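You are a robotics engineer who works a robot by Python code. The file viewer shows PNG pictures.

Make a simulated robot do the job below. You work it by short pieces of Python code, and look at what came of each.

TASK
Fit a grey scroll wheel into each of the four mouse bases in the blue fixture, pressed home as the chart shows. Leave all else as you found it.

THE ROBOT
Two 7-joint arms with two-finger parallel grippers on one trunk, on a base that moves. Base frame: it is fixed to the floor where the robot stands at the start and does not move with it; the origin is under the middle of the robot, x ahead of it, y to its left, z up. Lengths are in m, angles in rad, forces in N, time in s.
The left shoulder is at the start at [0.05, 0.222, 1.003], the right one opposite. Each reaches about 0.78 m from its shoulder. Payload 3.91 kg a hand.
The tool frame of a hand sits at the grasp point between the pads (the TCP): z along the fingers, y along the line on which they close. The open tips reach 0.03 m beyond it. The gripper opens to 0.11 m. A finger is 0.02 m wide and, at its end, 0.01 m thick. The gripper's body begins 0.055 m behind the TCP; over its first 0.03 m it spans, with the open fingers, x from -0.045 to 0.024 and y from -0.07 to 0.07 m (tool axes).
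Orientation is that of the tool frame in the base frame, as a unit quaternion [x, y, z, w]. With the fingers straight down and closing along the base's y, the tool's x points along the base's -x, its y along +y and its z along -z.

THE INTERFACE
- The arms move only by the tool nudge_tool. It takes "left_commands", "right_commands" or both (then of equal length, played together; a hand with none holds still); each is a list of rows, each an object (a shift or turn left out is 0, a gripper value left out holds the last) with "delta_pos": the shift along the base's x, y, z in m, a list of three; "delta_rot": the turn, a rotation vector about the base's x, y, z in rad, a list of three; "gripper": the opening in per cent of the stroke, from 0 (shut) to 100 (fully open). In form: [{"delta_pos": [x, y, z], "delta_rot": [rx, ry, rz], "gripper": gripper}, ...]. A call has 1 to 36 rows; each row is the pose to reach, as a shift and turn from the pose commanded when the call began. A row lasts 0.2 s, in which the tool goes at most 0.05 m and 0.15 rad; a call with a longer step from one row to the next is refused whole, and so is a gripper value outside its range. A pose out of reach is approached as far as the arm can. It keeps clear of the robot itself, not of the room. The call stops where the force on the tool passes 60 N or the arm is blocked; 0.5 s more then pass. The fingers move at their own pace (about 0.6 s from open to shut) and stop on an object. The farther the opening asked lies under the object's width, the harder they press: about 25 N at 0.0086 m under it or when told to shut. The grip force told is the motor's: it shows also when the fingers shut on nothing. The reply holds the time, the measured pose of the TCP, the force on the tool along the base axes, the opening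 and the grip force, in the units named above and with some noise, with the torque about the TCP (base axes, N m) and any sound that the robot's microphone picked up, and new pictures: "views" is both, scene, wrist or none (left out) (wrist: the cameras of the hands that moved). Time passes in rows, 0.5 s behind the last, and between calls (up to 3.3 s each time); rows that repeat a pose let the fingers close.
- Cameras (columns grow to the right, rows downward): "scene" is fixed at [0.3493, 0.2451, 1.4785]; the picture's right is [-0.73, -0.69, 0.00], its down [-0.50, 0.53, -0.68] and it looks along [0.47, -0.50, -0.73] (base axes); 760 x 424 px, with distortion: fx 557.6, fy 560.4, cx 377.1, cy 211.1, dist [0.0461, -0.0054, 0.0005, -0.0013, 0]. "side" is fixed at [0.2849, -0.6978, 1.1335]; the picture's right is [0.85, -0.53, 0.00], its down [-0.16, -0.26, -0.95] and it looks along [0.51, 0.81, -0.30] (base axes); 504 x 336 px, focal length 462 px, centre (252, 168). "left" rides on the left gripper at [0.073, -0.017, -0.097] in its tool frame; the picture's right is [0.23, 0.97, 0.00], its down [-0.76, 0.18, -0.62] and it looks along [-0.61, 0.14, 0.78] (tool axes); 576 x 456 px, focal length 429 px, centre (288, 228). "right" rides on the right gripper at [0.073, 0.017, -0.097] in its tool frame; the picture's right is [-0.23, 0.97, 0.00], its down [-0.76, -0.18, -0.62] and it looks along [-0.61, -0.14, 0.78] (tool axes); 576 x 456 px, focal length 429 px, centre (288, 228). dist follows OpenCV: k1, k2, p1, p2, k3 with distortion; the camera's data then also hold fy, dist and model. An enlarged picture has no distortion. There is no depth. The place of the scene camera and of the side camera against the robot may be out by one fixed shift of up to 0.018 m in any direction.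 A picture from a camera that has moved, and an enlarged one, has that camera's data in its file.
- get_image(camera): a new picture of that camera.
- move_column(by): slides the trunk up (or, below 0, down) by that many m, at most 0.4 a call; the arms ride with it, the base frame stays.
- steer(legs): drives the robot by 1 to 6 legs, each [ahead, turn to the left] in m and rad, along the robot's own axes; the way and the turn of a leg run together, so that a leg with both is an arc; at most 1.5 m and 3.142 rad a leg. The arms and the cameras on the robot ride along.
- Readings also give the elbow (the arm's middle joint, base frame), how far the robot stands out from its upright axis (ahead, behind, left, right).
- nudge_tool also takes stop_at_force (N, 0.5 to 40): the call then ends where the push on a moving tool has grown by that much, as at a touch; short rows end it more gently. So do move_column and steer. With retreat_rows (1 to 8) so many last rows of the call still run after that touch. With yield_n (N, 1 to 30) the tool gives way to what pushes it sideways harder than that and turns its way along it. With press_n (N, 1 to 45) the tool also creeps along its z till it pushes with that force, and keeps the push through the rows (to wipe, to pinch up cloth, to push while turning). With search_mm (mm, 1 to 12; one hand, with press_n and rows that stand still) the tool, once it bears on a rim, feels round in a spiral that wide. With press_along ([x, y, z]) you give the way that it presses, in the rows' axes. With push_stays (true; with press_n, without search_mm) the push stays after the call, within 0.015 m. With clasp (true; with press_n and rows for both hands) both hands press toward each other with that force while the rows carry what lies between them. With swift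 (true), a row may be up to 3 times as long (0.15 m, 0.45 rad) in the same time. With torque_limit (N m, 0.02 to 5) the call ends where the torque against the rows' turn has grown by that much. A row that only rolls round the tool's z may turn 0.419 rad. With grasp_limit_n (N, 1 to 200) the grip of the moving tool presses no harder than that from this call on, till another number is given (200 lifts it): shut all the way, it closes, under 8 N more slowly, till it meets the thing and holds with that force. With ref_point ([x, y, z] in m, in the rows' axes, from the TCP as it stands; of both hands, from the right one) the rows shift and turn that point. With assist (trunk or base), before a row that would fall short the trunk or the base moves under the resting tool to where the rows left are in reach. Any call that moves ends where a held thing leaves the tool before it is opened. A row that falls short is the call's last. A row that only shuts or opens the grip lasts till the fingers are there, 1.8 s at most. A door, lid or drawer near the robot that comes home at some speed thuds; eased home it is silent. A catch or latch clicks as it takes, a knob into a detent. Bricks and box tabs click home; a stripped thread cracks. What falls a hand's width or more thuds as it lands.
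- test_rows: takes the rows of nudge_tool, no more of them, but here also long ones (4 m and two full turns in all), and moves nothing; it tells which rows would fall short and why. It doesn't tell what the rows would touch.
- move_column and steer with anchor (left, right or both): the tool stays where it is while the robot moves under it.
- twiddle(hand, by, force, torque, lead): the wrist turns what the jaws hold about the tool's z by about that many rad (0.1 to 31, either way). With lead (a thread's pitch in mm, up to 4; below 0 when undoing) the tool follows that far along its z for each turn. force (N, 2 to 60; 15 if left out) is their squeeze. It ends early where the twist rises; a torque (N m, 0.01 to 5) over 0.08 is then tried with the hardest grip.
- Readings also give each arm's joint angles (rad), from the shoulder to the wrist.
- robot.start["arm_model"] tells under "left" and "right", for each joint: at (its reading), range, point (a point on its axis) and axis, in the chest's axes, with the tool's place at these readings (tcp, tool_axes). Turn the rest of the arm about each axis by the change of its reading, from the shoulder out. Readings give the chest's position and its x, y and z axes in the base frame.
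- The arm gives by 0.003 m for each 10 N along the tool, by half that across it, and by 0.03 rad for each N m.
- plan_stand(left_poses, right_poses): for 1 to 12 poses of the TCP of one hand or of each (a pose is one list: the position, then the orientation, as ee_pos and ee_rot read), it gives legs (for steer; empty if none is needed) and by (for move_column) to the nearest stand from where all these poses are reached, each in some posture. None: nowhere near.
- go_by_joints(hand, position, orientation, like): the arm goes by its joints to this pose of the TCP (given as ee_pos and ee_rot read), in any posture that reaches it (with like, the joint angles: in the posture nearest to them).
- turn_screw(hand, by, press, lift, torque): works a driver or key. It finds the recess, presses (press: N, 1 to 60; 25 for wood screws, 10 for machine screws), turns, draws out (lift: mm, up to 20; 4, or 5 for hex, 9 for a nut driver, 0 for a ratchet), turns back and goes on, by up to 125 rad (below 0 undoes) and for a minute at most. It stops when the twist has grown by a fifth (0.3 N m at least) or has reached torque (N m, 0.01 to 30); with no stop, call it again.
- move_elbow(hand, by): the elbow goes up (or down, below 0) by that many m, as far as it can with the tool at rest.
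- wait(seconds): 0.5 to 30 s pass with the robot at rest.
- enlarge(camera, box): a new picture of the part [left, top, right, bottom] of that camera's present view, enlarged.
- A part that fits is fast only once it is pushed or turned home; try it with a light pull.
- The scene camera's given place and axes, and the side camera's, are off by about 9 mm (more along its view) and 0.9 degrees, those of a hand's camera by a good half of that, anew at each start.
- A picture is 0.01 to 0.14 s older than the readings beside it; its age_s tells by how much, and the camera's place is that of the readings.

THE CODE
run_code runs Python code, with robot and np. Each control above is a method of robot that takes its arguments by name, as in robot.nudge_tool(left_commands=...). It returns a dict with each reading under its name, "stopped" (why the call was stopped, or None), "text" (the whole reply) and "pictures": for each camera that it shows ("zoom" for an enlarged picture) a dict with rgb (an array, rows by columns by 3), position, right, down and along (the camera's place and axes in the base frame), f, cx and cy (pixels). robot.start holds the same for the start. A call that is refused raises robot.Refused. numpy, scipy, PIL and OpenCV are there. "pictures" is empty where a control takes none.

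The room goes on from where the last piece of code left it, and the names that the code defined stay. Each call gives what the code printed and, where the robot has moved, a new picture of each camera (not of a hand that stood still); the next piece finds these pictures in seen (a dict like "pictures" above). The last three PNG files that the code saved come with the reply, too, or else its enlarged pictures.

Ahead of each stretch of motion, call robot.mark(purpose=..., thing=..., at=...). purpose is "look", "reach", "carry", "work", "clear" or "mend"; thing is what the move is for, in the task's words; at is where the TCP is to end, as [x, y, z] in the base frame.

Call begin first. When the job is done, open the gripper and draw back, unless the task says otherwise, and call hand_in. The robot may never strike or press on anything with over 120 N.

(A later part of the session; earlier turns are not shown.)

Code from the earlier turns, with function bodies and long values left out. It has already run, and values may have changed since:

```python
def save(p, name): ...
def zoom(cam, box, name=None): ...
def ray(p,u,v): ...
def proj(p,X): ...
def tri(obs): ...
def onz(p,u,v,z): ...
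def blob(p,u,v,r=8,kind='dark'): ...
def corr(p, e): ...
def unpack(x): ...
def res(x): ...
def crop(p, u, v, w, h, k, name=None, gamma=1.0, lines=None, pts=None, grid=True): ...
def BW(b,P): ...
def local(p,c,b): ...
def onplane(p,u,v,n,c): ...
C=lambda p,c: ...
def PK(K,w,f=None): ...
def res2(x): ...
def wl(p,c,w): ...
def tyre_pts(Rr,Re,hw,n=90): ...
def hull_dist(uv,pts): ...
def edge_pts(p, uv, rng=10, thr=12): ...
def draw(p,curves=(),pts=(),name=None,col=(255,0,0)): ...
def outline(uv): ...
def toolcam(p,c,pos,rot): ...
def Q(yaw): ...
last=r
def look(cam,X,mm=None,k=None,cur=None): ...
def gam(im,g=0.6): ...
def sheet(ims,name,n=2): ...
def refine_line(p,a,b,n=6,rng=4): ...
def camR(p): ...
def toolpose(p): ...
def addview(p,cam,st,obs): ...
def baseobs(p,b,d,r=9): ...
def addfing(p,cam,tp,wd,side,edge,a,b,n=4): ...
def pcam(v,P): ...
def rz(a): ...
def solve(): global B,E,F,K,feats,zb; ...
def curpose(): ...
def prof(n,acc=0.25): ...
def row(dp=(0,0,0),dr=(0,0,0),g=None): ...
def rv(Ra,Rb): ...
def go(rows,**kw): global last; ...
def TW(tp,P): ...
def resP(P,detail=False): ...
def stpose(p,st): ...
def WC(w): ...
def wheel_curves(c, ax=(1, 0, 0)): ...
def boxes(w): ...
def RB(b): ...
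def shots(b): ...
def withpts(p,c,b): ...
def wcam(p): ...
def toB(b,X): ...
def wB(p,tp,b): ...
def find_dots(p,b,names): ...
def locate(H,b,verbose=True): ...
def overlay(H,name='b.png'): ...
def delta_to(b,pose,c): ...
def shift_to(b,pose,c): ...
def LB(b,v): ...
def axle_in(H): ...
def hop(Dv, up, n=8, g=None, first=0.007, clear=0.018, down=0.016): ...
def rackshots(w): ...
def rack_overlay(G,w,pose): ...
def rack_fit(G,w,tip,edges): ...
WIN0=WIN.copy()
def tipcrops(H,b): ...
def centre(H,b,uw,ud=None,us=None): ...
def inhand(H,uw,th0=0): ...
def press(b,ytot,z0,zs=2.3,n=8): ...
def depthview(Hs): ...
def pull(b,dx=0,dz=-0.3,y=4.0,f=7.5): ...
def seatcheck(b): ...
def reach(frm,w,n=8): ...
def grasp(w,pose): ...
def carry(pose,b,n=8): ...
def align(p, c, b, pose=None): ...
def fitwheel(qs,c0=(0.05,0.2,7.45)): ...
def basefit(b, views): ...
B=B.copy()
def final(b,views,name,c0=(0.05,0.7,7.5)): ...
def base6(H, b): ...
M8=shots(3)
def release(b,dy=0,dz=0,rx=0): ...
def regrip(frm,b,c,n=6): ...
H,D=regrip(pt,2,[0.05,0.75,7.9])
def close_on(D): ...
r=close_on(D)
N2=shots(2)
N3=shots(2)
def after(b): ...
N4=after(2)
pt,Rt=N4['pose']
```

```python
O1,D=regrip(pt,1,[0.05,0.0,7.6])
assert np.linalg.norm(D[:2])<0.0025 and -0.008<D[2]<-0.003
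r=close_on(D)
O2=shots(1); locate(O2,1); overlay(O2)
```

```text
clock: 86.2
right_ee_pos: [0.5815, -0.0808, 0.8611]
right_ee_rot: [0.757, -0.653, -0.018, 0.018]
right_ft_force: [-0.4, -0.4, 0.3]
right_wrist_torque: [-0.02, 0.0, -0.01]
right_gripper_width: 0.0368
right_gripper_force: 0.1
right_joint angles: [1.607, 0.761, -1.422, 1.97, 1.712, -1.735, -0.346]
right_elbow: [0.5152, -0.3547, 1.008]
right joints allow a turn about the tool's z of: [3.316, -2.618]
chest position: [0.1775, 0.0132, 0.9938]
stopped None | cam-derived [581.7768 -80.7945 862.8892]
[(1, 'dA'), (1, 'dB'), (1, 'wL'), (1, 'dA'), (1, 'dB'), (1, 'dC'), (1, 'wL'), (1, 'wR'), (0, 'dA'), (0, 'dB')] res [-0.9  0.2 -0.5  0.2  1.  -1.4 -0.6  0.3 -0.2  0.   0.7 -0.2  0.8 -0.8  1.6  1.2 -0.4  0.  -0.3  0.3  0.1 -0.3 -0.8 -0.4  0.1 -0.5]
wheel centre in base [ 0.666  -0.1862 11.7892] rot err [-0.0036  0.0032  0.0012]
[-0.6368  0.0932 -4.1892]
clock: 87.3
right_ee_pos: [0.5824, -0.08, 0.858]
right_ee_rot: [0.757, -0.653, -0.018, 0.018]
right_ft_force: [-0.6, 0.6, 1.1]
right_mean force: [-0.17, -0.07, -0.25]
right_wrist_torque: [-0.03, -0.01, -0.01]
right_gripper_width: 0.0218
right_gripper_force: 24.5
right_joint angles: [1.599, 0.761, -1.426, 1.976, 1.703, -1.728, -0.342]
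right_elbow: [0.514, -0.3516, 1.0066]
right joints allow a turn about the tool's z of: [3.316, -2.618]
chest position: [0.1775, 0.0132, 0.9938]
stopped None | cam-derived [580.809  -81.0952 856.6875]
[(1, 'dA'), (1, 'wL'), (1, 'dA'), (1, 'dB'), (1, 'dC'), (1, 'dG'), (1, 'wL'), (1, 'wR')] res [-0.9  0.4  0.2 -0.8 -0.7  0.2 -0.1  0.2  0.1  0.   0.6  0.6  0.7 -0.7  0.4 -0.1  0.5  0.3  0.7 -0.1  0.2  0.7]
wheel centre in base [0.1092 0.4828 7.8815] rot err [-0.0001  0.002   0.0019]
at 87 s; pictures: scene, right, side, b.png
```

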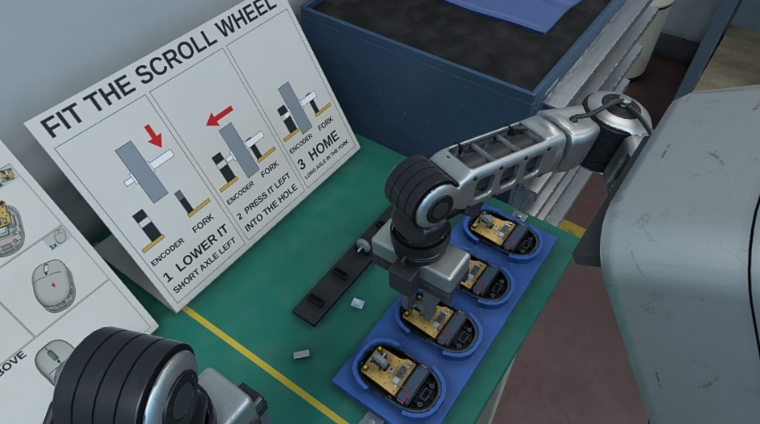

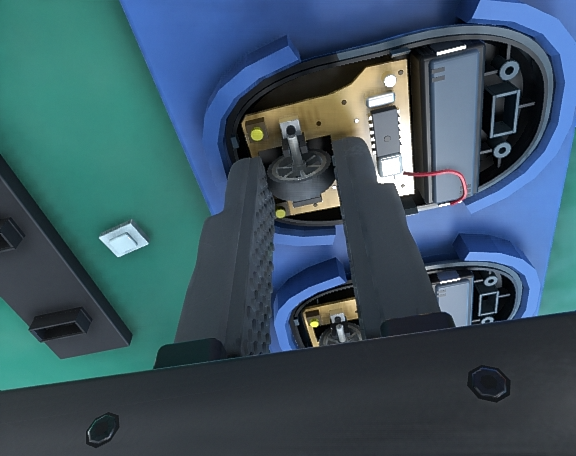

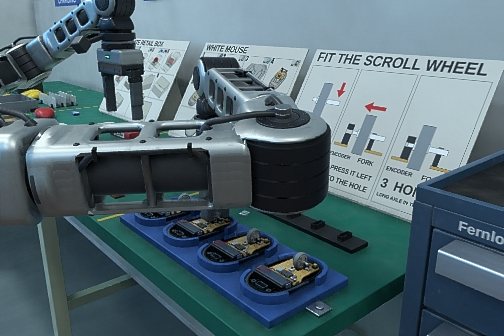

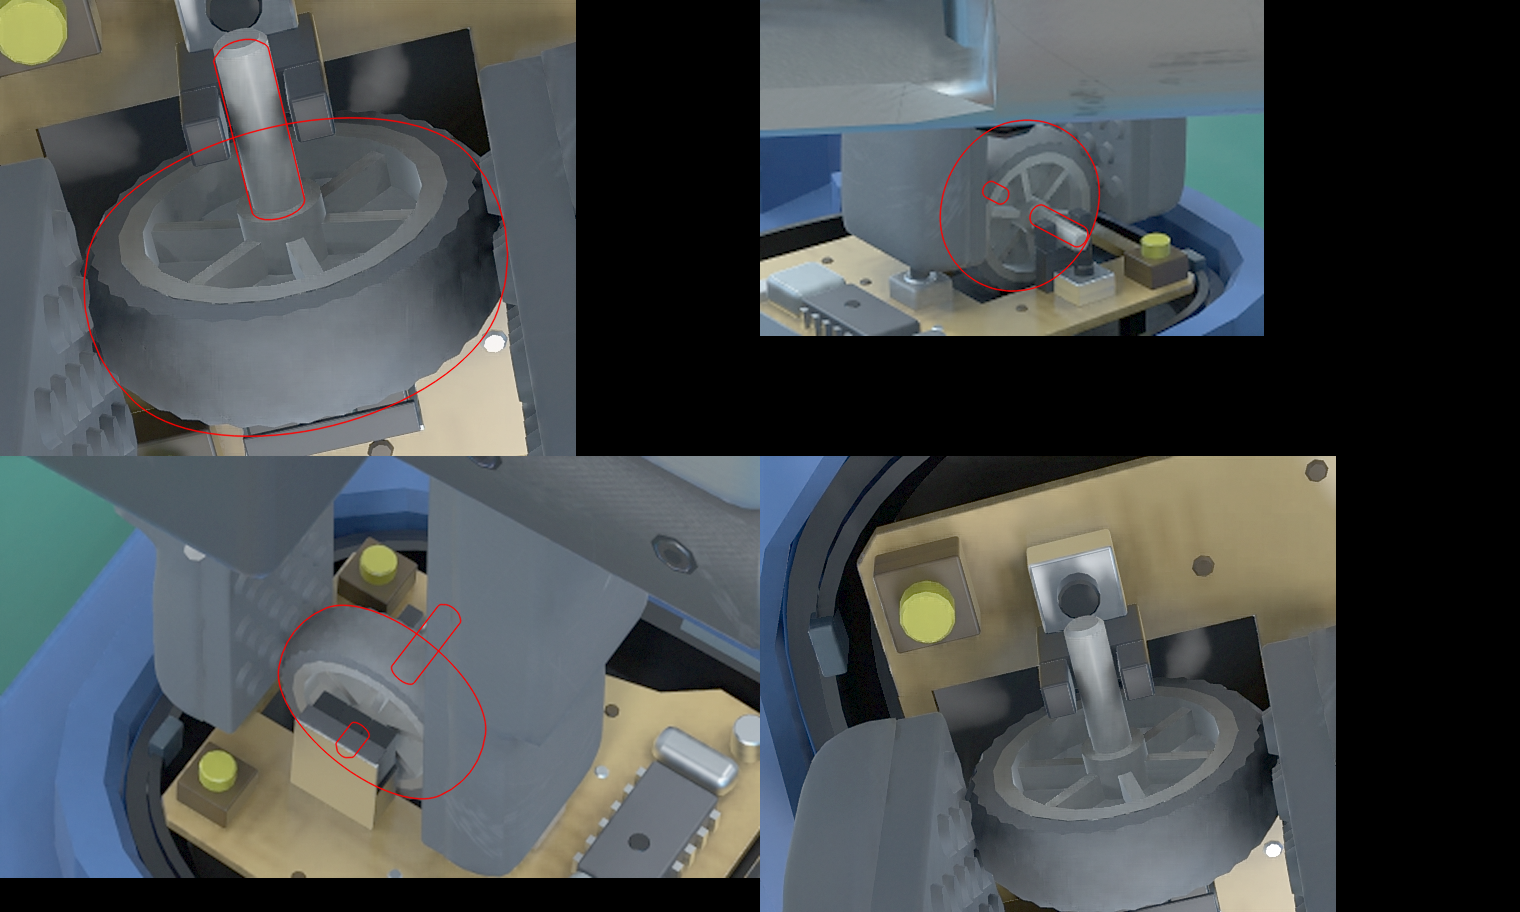

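```python
robot.mark(purpose='work',thing='grey scroll wheel',at=[float(v) for v in np.array(last['right_ee_pos'])+LB(1,[0,1.5,0])])
P1_0=np.array(last['right_ee_pos']); Q1_0=np.array(last['right_ee_rot'])
r=go([row(LB(1,[-0.04*i,1.2*i,-0.32*i])) for i in range(1,9)],stop_at_force=26)
O3=shots(1); locate(O3,1)
sheet([crop(H['w'],280,130,200,240,3,None,0.6)['rgb'] for H in (O2,O3)],'a.png',2)
sheet(seatcheck(1),'b.png',2)
print(rz(B[1,2]).T@(np.array(r['right_ee_pos'])-P1_0)*1000, rz(B[1,2]).T@np.array(r['right_ft_force']))
```

```text
clock: 89.1
right_ee_pos: [0.5812, -0.0787, 0.8575]
right_ee_rot: [0.755, -0.655, -0.008, 0.023]
right_ft_force: [4.7, -17.7, 5.8]
right_wrist_torque: [-0.5, -0.09, 0.01]
right_gripper_width: 0.0218
right_gripper_force: 25.0
right_joint angles: [1.604, 0.74, -1.431, 1.972, 1.695, -1.745, -0.319]
right_elbow: [0.5171, -0.3477, 1.0046]
right joints allow a turn about the tool's z of: [3.316, -2.618]
chest position: [0.1775, 0.013, 0.9947]
stopped None | cam-derived [581.4206 -78.3369 858.447 ]
[(1, 'dA'), (1, 'dB'), (1, 'wL'), (1, 'dA'), (1, 'dB'), (1, 'dC'), (1, 'dG'), (1, 'wL'), (1, 'wR')] res [ 0.3 -1.1 -0.1 -0.4  0.8  0.9  0.2 -0.8  0.  -0.3 -2.3  1.2 -0.7  3.5  0.3  0.4 -0.  -0.5 -0.2 -1.2 -0.2  0.7  0.2 -0.4]
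wheel centre in base [0.0953 0.6231 8.4103] rot err [0.0182 0.0073 0.0079]
[-0.9949  1.4629 -0.5   ] [  2.0356 -18.1999   5.8   ]
at 89 s; pictures: scene, side, a.png, b.png
```

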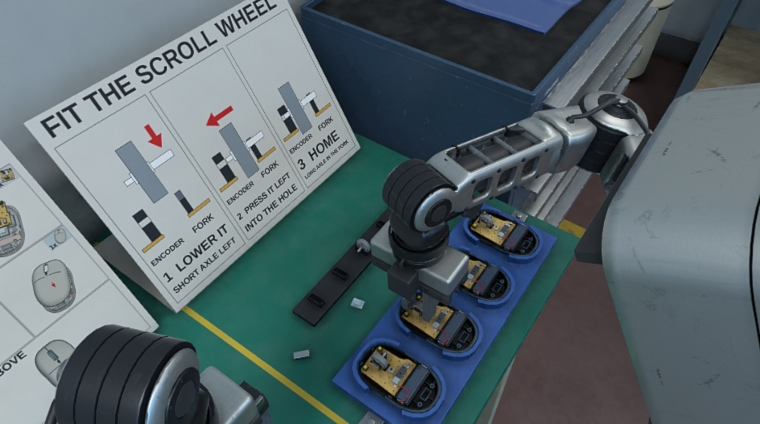

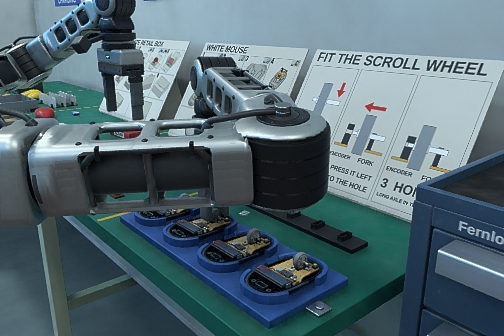

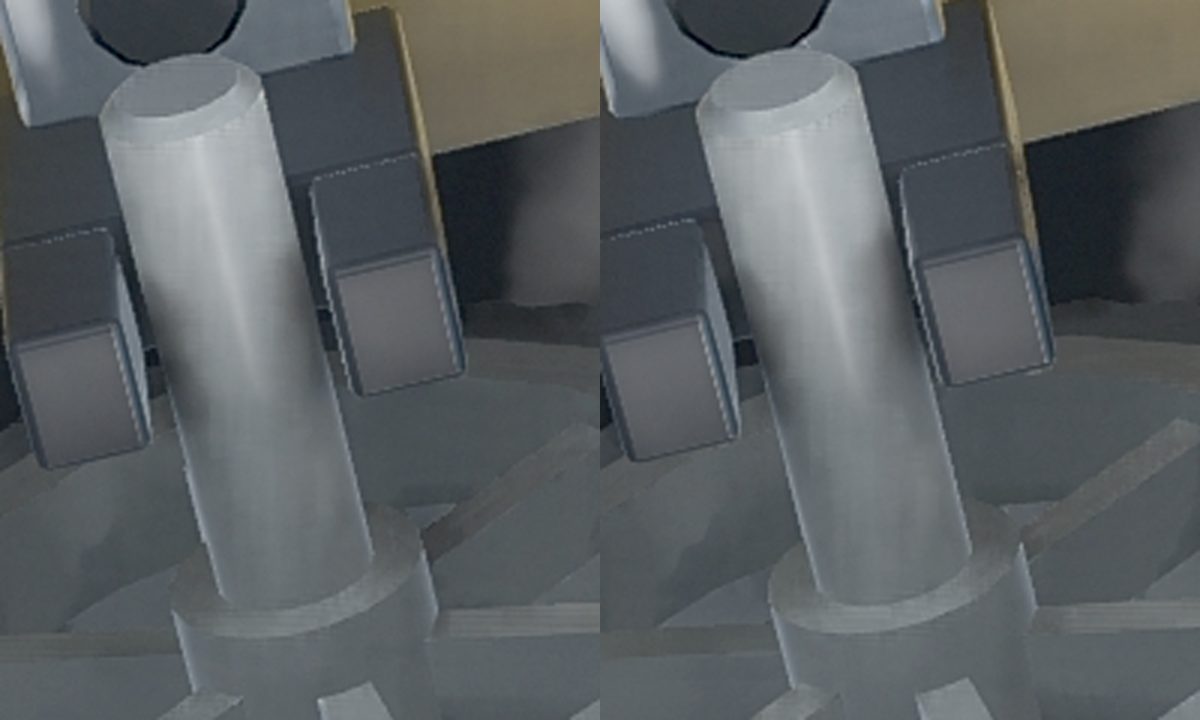

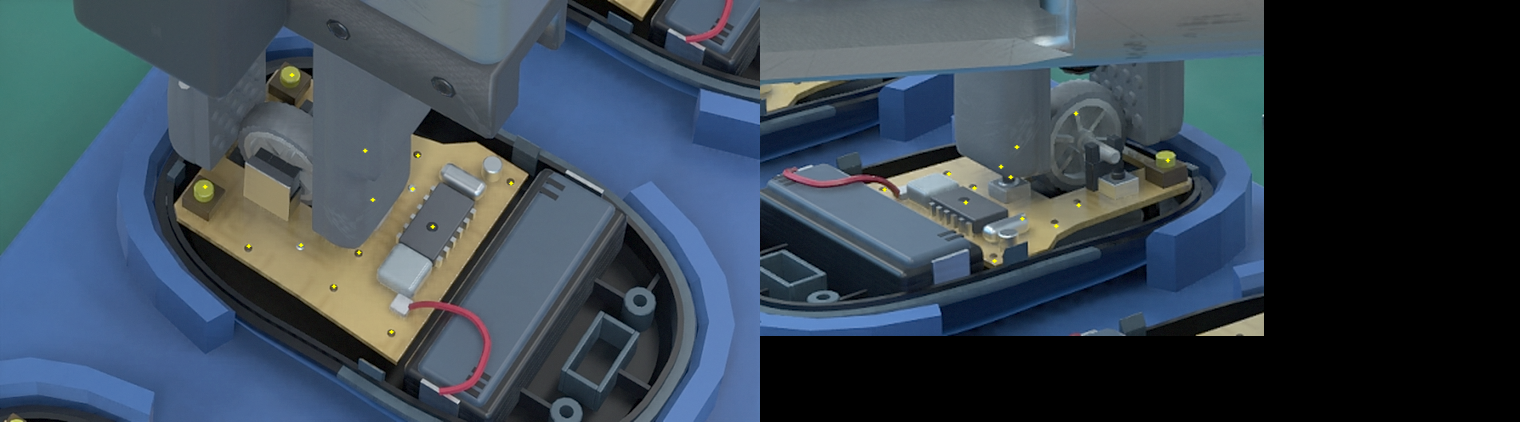

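```python
r=go([row(LB(1,[0.2*i,0.85*i,-0.25*i])) for i in range(1,4)],stop_at_force=8)
O4=shots(1); locate(O4,1)
sheet([crop(H['w'],280,130,200,240,3,None,0.6)['rgb'] for H in (O2,O3,O4)],'a.png',3)
overlay(O4,'b.png')
print(rz(B[1,2]).T@(np.array(r['right_ee_pos'])-P1_0)*1000, rz(B[1,2]).T@np.array(r['right_ft_force']))
```

```text
clock: 89.9
right_ee_pos: [0.5813, -0.0781, 0.8578]
right_ee_rot: [0.754, -0.656, -0.006, 0.027]
right_ft_force: [2.6, -21.0, 5.7]
right_wrist_torque: [-0.67, -0.08, 0.0]
right_gripper_width: 0.0218
right_gripper_force: 24.9
right_joint angles: [1.606, 0.73, -1.435, 1.965, 1.696, -1.752, -0.314]
right_elbow: [0.5188, -0.3477, 1.0048]
right joints allow a turn about the tool's z of: [3.316, -2.618]
chest position: [0.1773, 0.0128, 0.9947]
stopped None | cam-derived [579.7185 -78.6756 858.8059]
[(1, 'dA'), (1, 'wL'), (1, 'dA'), (1, 'dB'), (1, 'dC'), (1, 'dG'), (1, 'wR')] res [ 0.6 -1.   0.2  3.1  0.4 -0.7  0.3 -0.6 -2.5  0.7 -1.1  5.  -0.  -0.8  0.7 -0.3 -0.7  0.7  0.  -3.7]
wheel centre in base [0.1516 1.5049 8.0335] rot err [0.025  0.0019 0.0135]
[-0.8075  2.0416 -0.2   ] [ -0.5285 -21.1537   5.7   ]
at 90 s; pictures: scene, side, a.png, b.png
```

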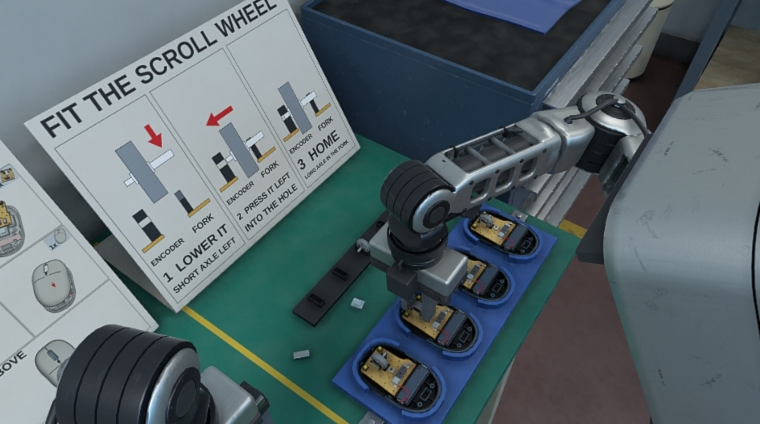

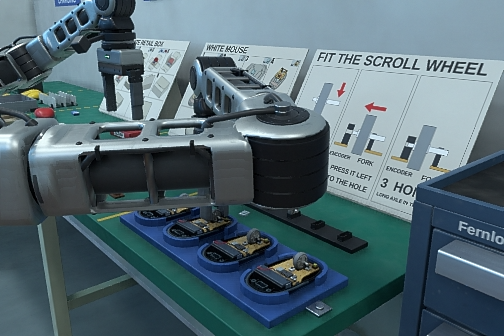

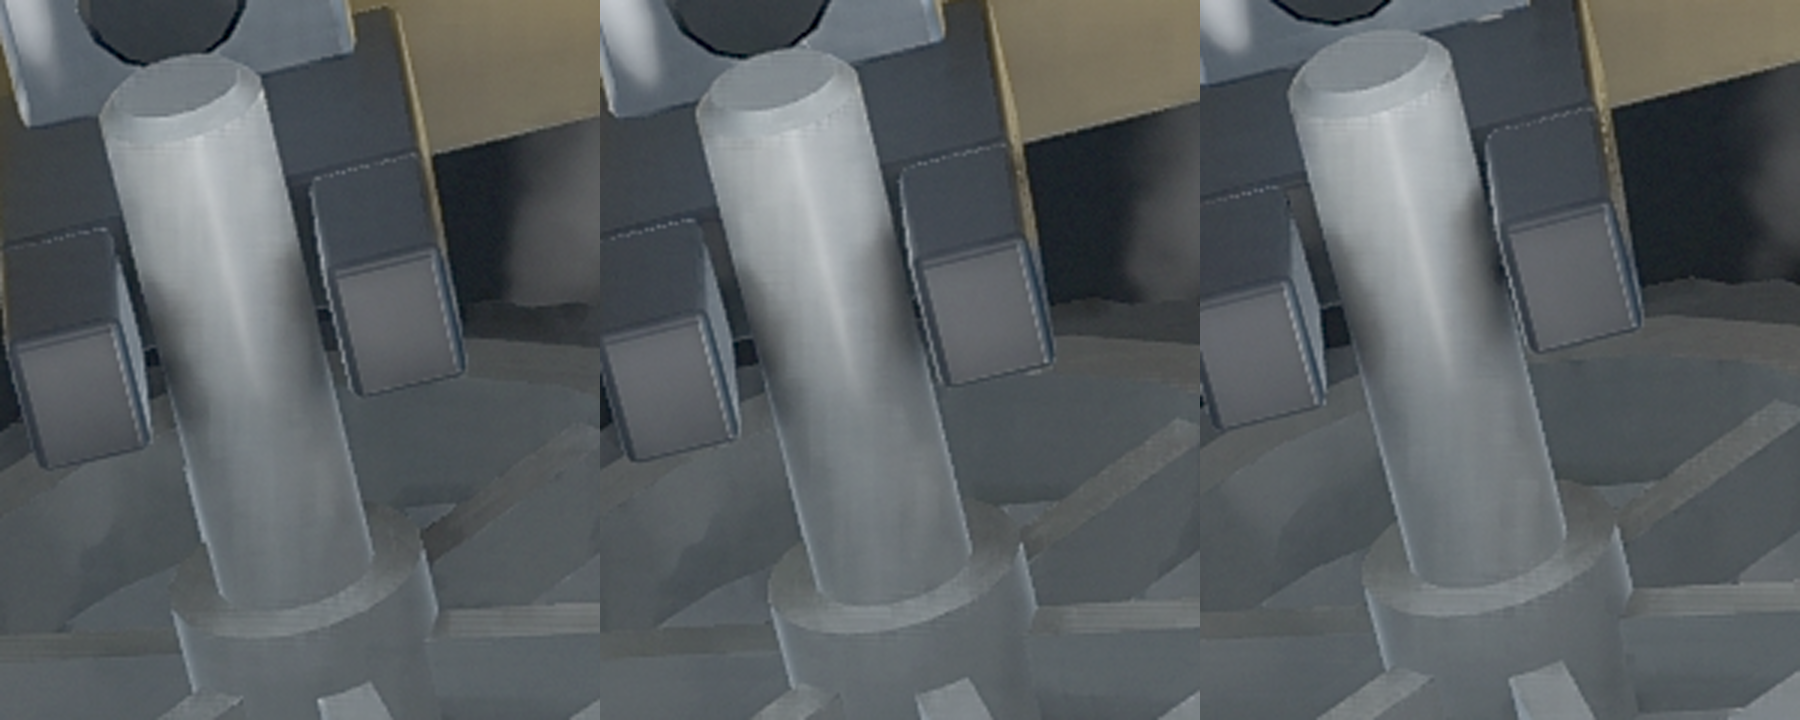

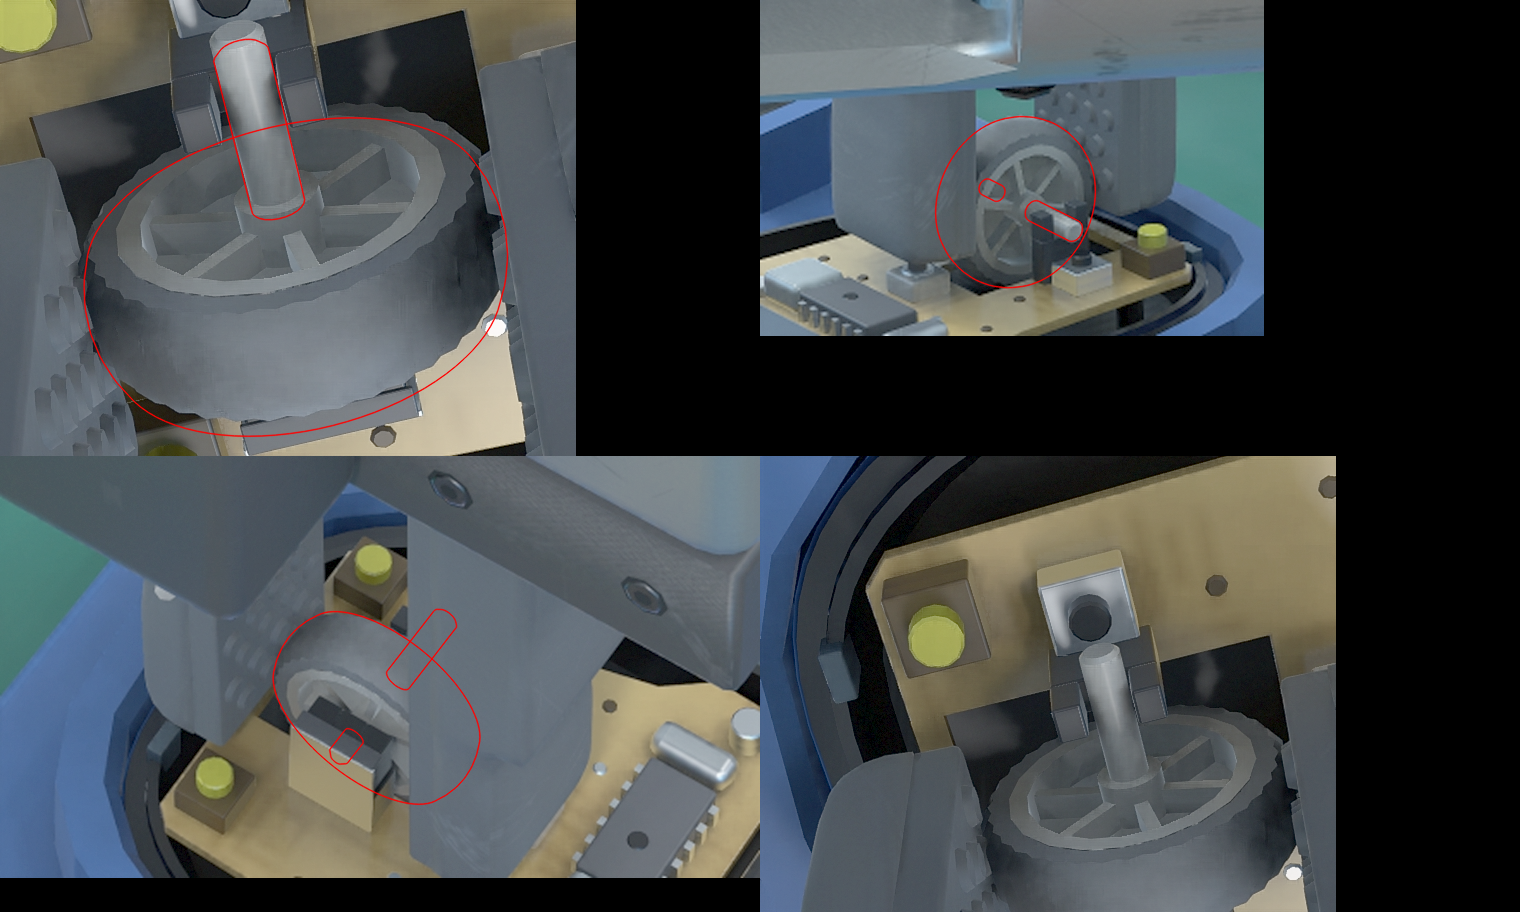

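```python
r=go([row(LB(1,[0,-10.0*t,2.0*t])) for t in (0.25,0.55,0.85,1.0)])
O5=shots(1); locate(O5,1)
sheet([crop(H['w'],280,130,200,240,3,None,0.6)['rgb'] for H in (O2,O4,O5)],'a.png',3)
overlay(O5,'b.png')
print(rz(B[1,2]).T@(np.array(r['right_ee_pos'])-P1_0)*1000, rz(B[1,2]).T@np.array(r['right_ft_force']))
```

```text
clock: 91.0
right_ee_pos: [0.5815, -0.0777, 0.857]
right_ee_rot: [0.756, -0.654, -0.017, 0.019]
right_ft_force: [0.2, -0.2, -0.8]
right_wrist_torque: [-0.05, -0.01, -0.05]
right_gripper_width: 0.0218
right_gripper_force: 25.3
right_joint angles: [1.597, 0.756, -1.422, 1.974, 1.703, -1.731, -0.335]
right_elbow: [0.5163, -0.3537, 1.0033]
right joints allow a turn about the tool's z of: [3.316, -2.618]
chest position: [0.1786, 0.0143, 0.9952]
stopped None | cam-derived [580.0951 -79.8872 858.1703]
[(1, 'dA'), (1, 'wL'), (1, 'dA'), (1, 'dB'), (1, 'dC'), (1, 'dG'), (1, 'wL'), (1, 'wR')] res [-0.   0.7 -1.  -0.1  0.2  0.3  0.9  0.   0.4 -0.4 -1.8 -0.2 -0.2 -0.1  0.8 -0.5  0.2  0.3 -0.6 -0.4 -0.3 -6.8]
wheel centre in base [0.1577 1.6681 7.3388] rot err [-0.0007  0.0032  0.0137]
[-0.5506  2.4077 -1.    ] [ 0.1683 -0.2273 -0.8   ]
at 91 s; pictures: scene, side, a.png, b.png
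```

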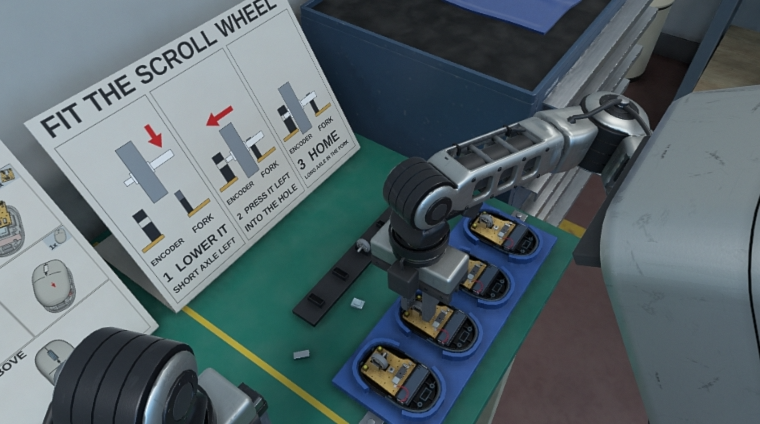

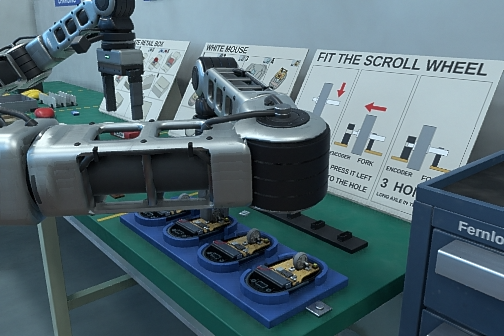

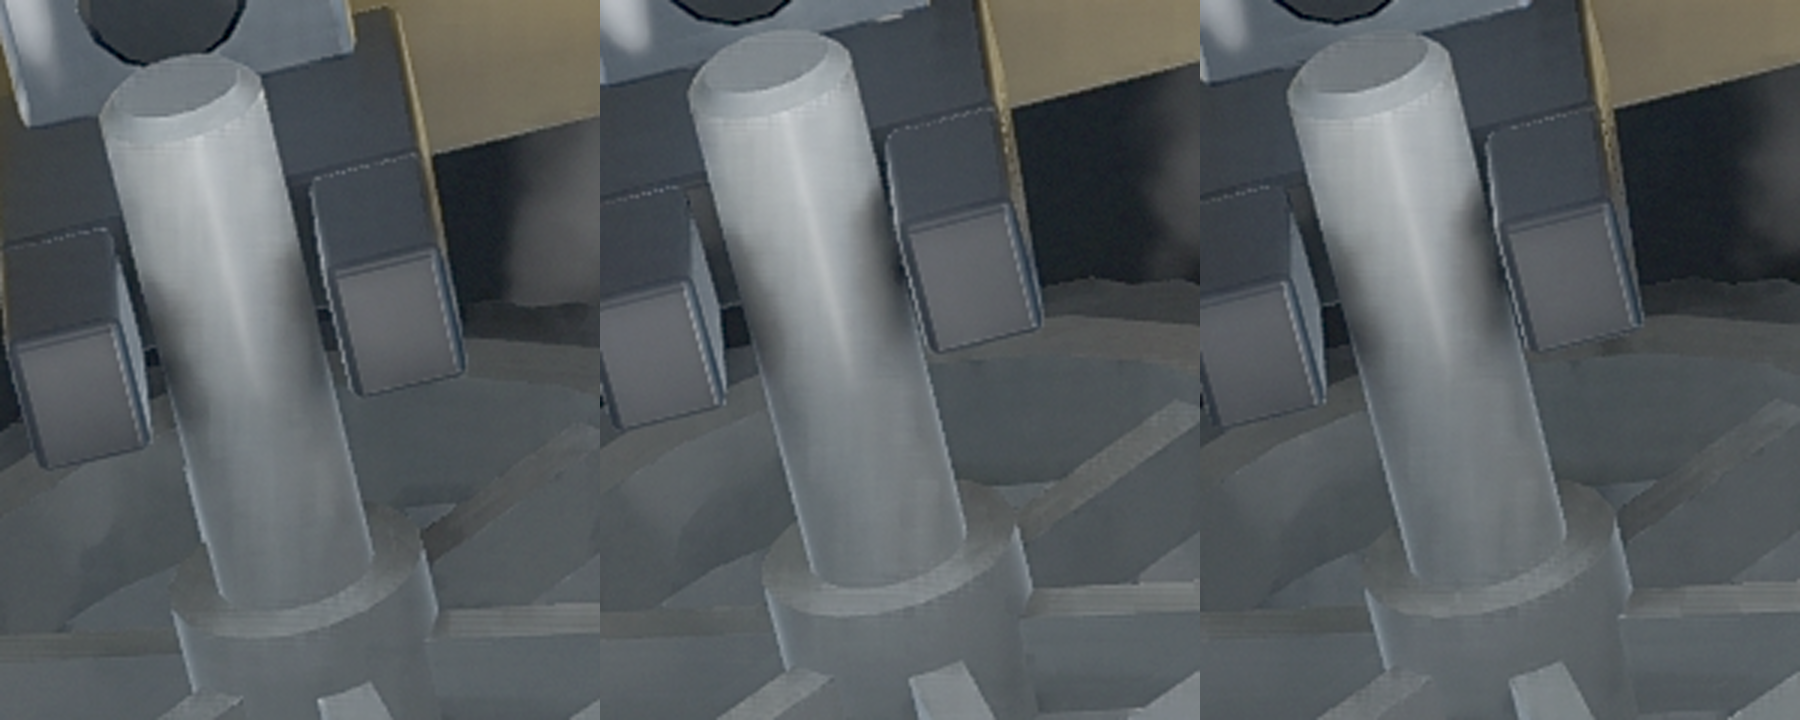

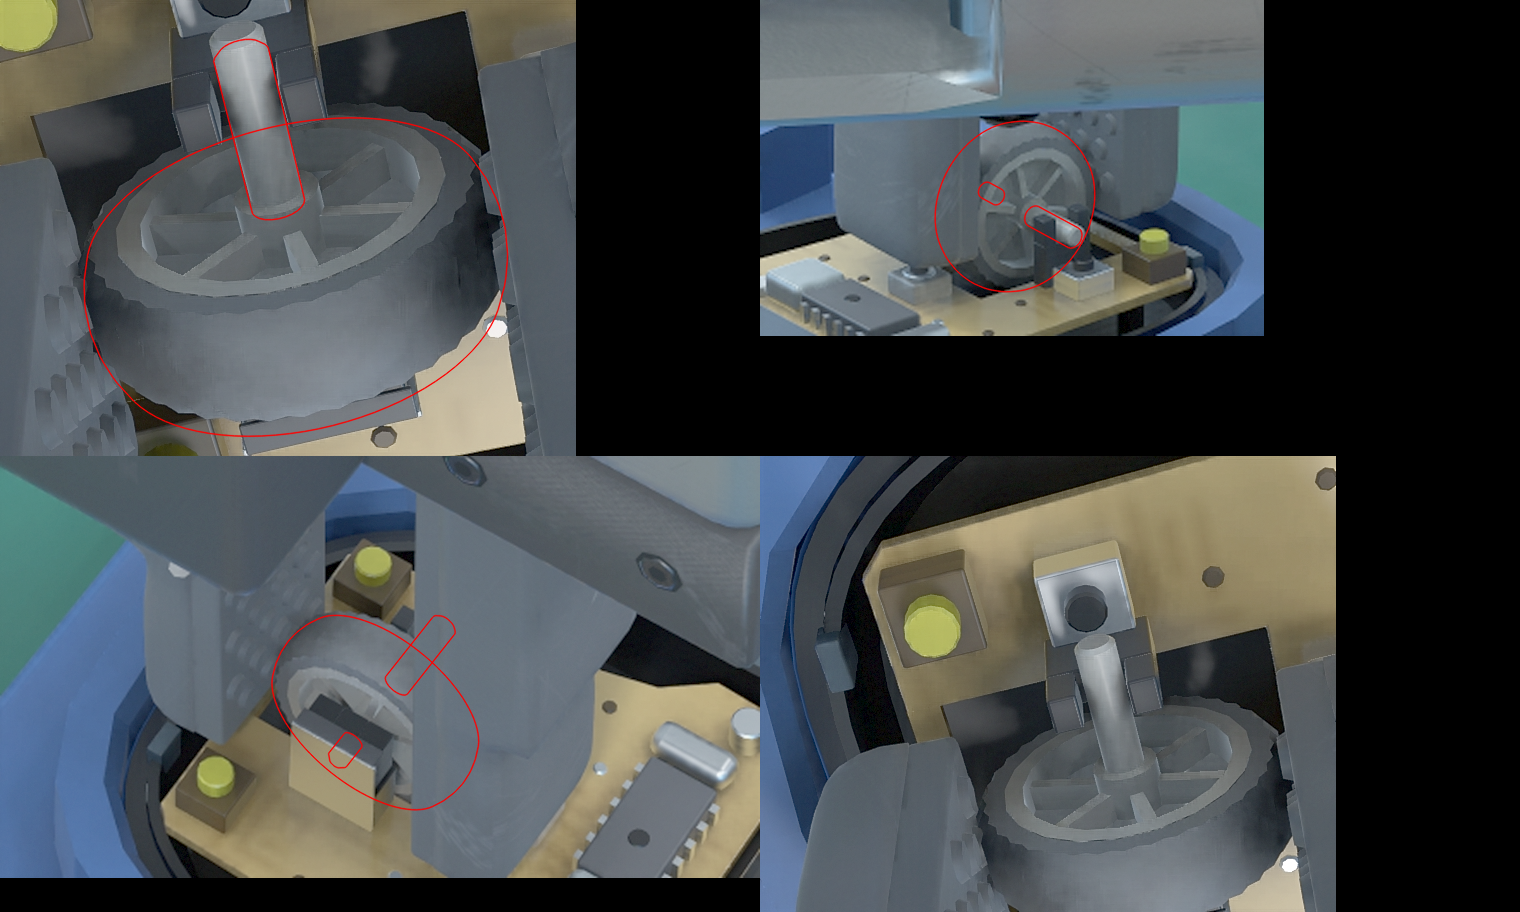

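```python
b=1
robot.mark(purpose='clear',thing='grey scroll wheel',at=[float(v) for v in np.array(last['right_ee_pos'])+[0,0,0.020]])
go([row(g=29),row([0,0,0.007],g=31),row([0,0,0.020],g=33)])
H=after(1); pt,Rt=H['pose']; O6=H
```

```text
clock: 92.3
right_ee_pos: [0.5809, -0.0782, 0.877]
right_ee_rot: [0.757, -0.653, -0.018, 0.018]
right_ft_force: [-0.1, 0.9, -0.2]
right_wrist_torque: [0.04, 0.01, 0.0]
right_gripper_width: 0.0366
right_gripper_force: 0.1
right_joint angles: [1.63, 0.747, -1.395, 1.957, 1.744, -1.768, -0.333]
right_elbow: [0.5161, -0.3521, 1.0114]
right joints allow a turn about the tool's z of: [3.316, -2.618]
chest position: [0.1785, 0.0141, 0.9952]
stopped None | cam-derived [580.825  -78.8645 878.2621]
base shift [0.0527 0.3177 3.1308] rms 0.1558257151602805 4
[(1, 'dA'), (1, 'dB'), (1, 'wL'), (1, 'dA'), (1, 'dB'), (1, 'dC'), (1, 'dD'), (1, 'dE'), (1, 'wL'), (1, 'wR'), (0, 'dA'), (0, 'dB'), (0, 'wR')] res [-0.7  0.1 -0.4  0.1  0.6 -0.6 -0.5  0.3 -0.2 -0.   0.3 -0.3  0.1  0.2  0.2  0.4  0.8 -0.6  1.2  0.4 -0.2  0.1 -0.1  0.2 -0.4 -0.3  0.5  0.1 -0.5
 -0.3 -0.1 -0.2]
wheel centre in base [ 0.5105  2.0117 27.6338] rot err [-0.002   0.0026  0.0068]
base shift [0.0527 0.3177 3.1308] rms 0.1558257151602805 4
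scene 4 [-0.0068  0.0103] [0.2036 0.0843]
right 5 [-0.0692 -0.1898] [0.4034 0.333 ]
wheel centre [-0.0123  0.6953  7.5929]
at 92 s; pictures: scene, right, side, b.png, a.png
```

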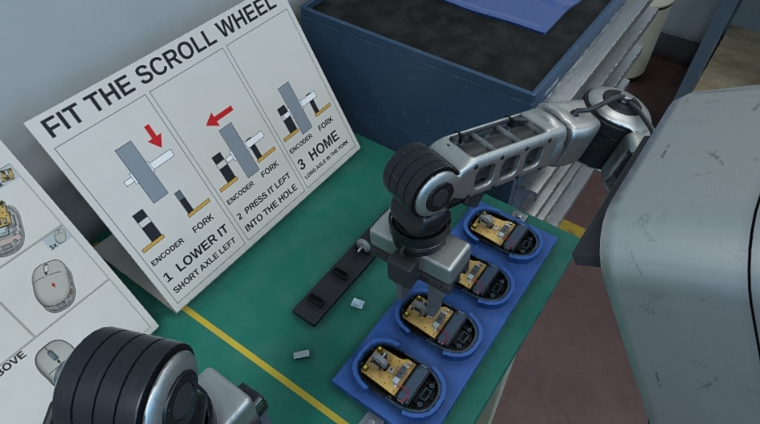

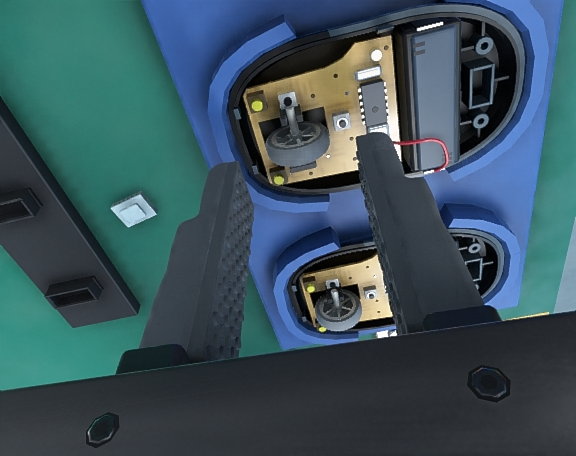

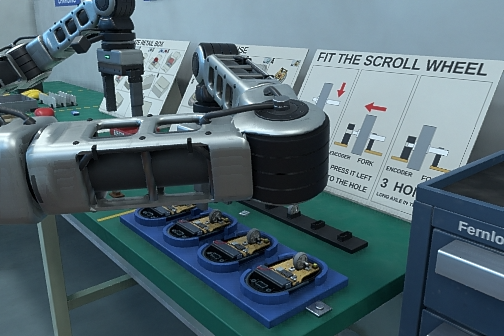

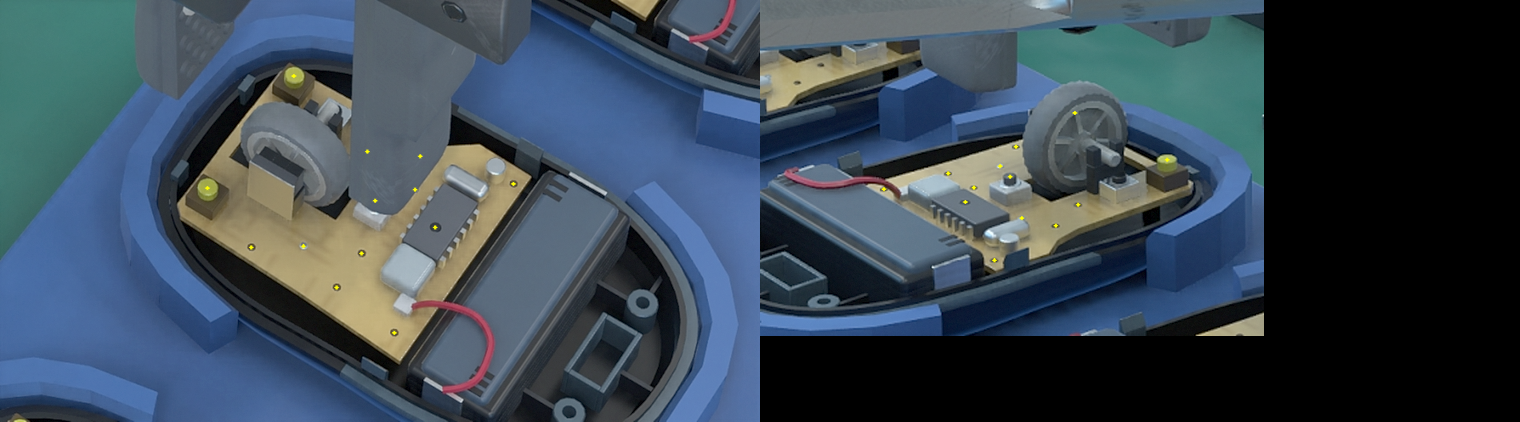

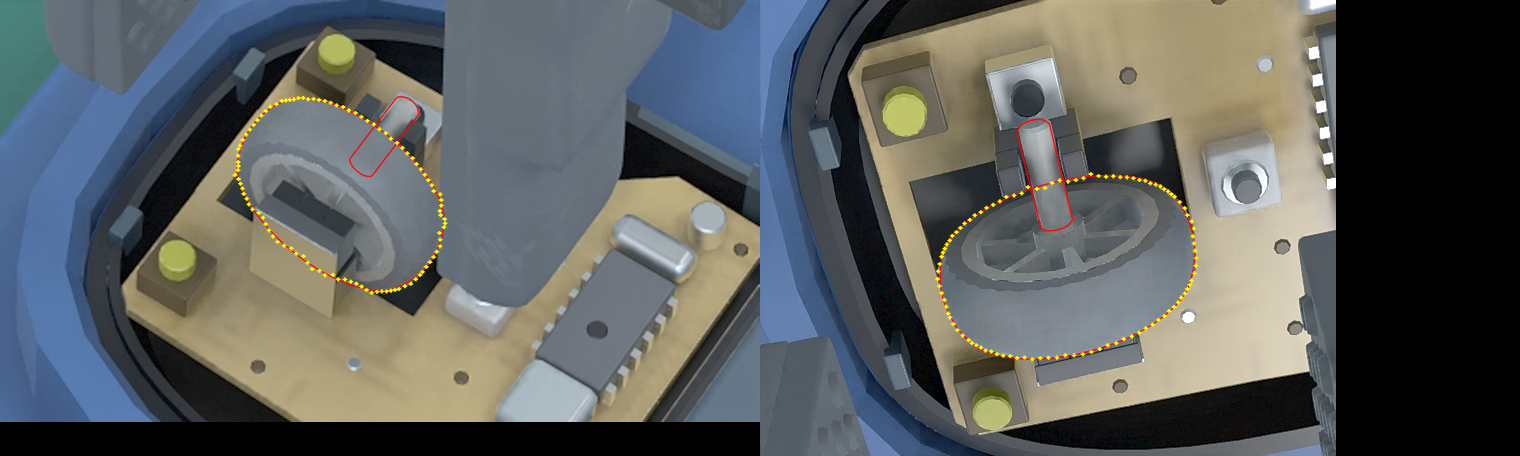

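```python
H,D=regrip(pt,0,[0.05,0.0,7.4]); N1=H
overlay(H,'b.png')
```

```text
clock: 94.3
right_ee_pos: [0.5669, 0.0134, 0.8617]
right_ee_rot: [0.757, -0.653, -0.018, 0.018]
right_ft_force: [-0.4, 0.3, 0.1]
right_wrist_torque: [-0.02, -0.02, -0.03]
right_gripper_width: 0.0366
right_gripper_force: 0.0
right_joint angles: [1.632, 0.456, -1.45, 1.838, 1.714, -1.705, -0.171]
right_elbow: [0.5498, -0.2708, 1.0116]
right joints allow a turn about the tool's z of: [3.142, -2.793]
chest position: [0.1776, 0.0129, 0.9943]
stopped None | cam-derived [567.533   11.6024 863.2601]
[(0, 'dA'), (0, 'dB'), (0, 'wL'), (0, 'dA'), (0, 'dB'), (0, 'dC'), (0, 'wL'), (0, 'wR')] res [-0.7 -0.1 -0.3 -0.   0.3 -0.3 -0.4  0.1 -0.2  0.   0.3  0.1  0.6 -0.8  1.1  2.   0.7  0.8 -0.7 -0.2  0.1  0.3]
wheel centre in base [ 1.176   0.4219 12.3178] rot err [-0.0011  0.0015  0.0041]
[-1.0504 -0.5853 -4.9178]
at 94 s; pictures: scene, right, side, b.png
```

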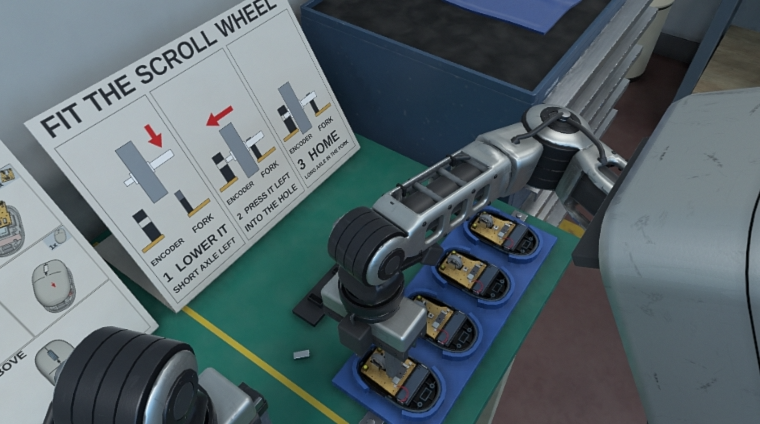

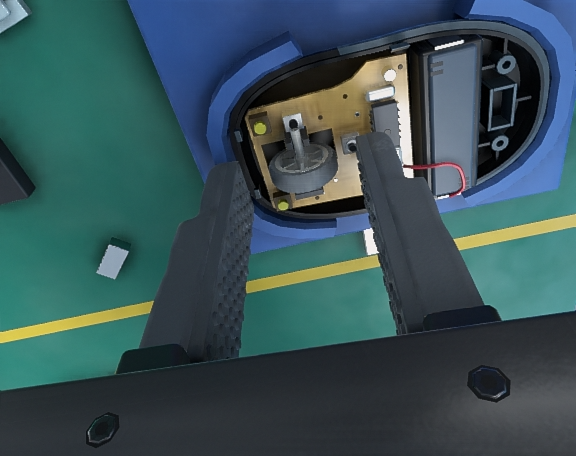

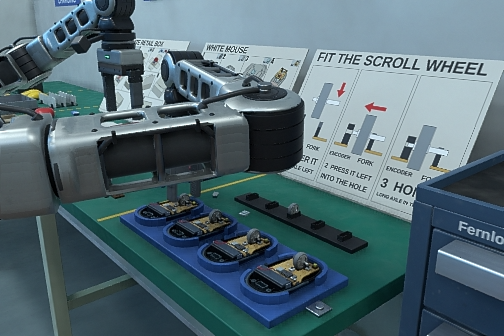

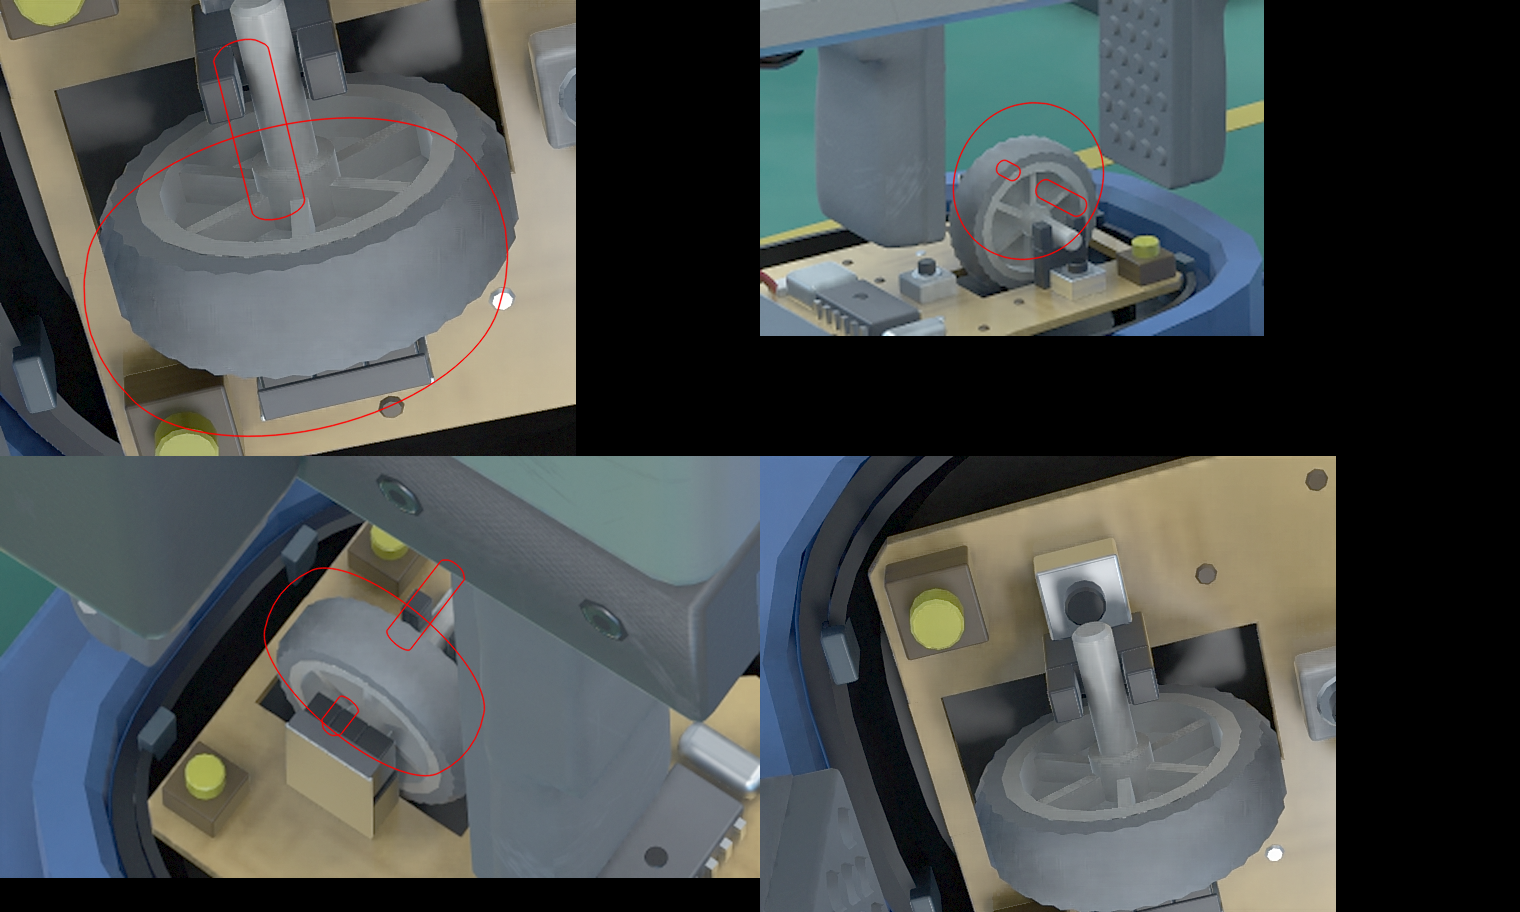

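```python
r=close_on(D)
N2=shots(0); locate(N2,0); overlay(N2,'b.png')
sheet([crop(H['w'],280,130,200,240,3,None,0.6)['rgb'] for H in (O2,N2)],'a.png',2)
print(rz(B[0,2]).T@np.array(r['right_ft_force']))
```

```text
clock: 95.6
right_ee_pos: [0.568, 0.0116, 0.8575]
right_ee_rot: [0.757, -0.653, -0.018, 0.018]
right_ft_force: [0.8, 0.4, -0.3]
right_mean force: [0.2, -0.01, 0.43]
right_wrist_torque: [-0.01, 0.01, 0.0]
right_gripper_width: 0.0215
right_gripper_force: 25.1
right_joint angles: [1.623, 0.461, -1.456, 1.848, 1.705, -1.698, -0.168]
right_elbow: [0.5463, -0.2711, 1.0086]
right joints allow a turn about the tool's z of: [3.142, -2.793]
chest position: [0.1776, 0.0129, 0.9943]
stopped None | cam-derived [567.5801  10.795  858.7323]
[(0, 'dA'), (0, 'dB'), (0, 'wL'), (0, 'dA'), (0, 'dB'), (0, 'dC'), (0, 'dG'), (0, 'wL'), (0, 'wR')] res [-1.4  0.1 -0.4  0.6  0.2 -2.1 -0.7  0.  -0.2  0.3  1.1  0.6  1.2  0.7  0.6 -1.9  0.4 -0.2  0.   0.5 -1.  -0.5  0.5  0.4]
wheel centre in base [-0.0123 -0.5811  7.279 ] rot err [-0.0017  0.0008  0.0062]
[ 0.8507  0.2761 -0.3   ]
at 96 s; pictures: scene, right, side, b.png, a.png
```

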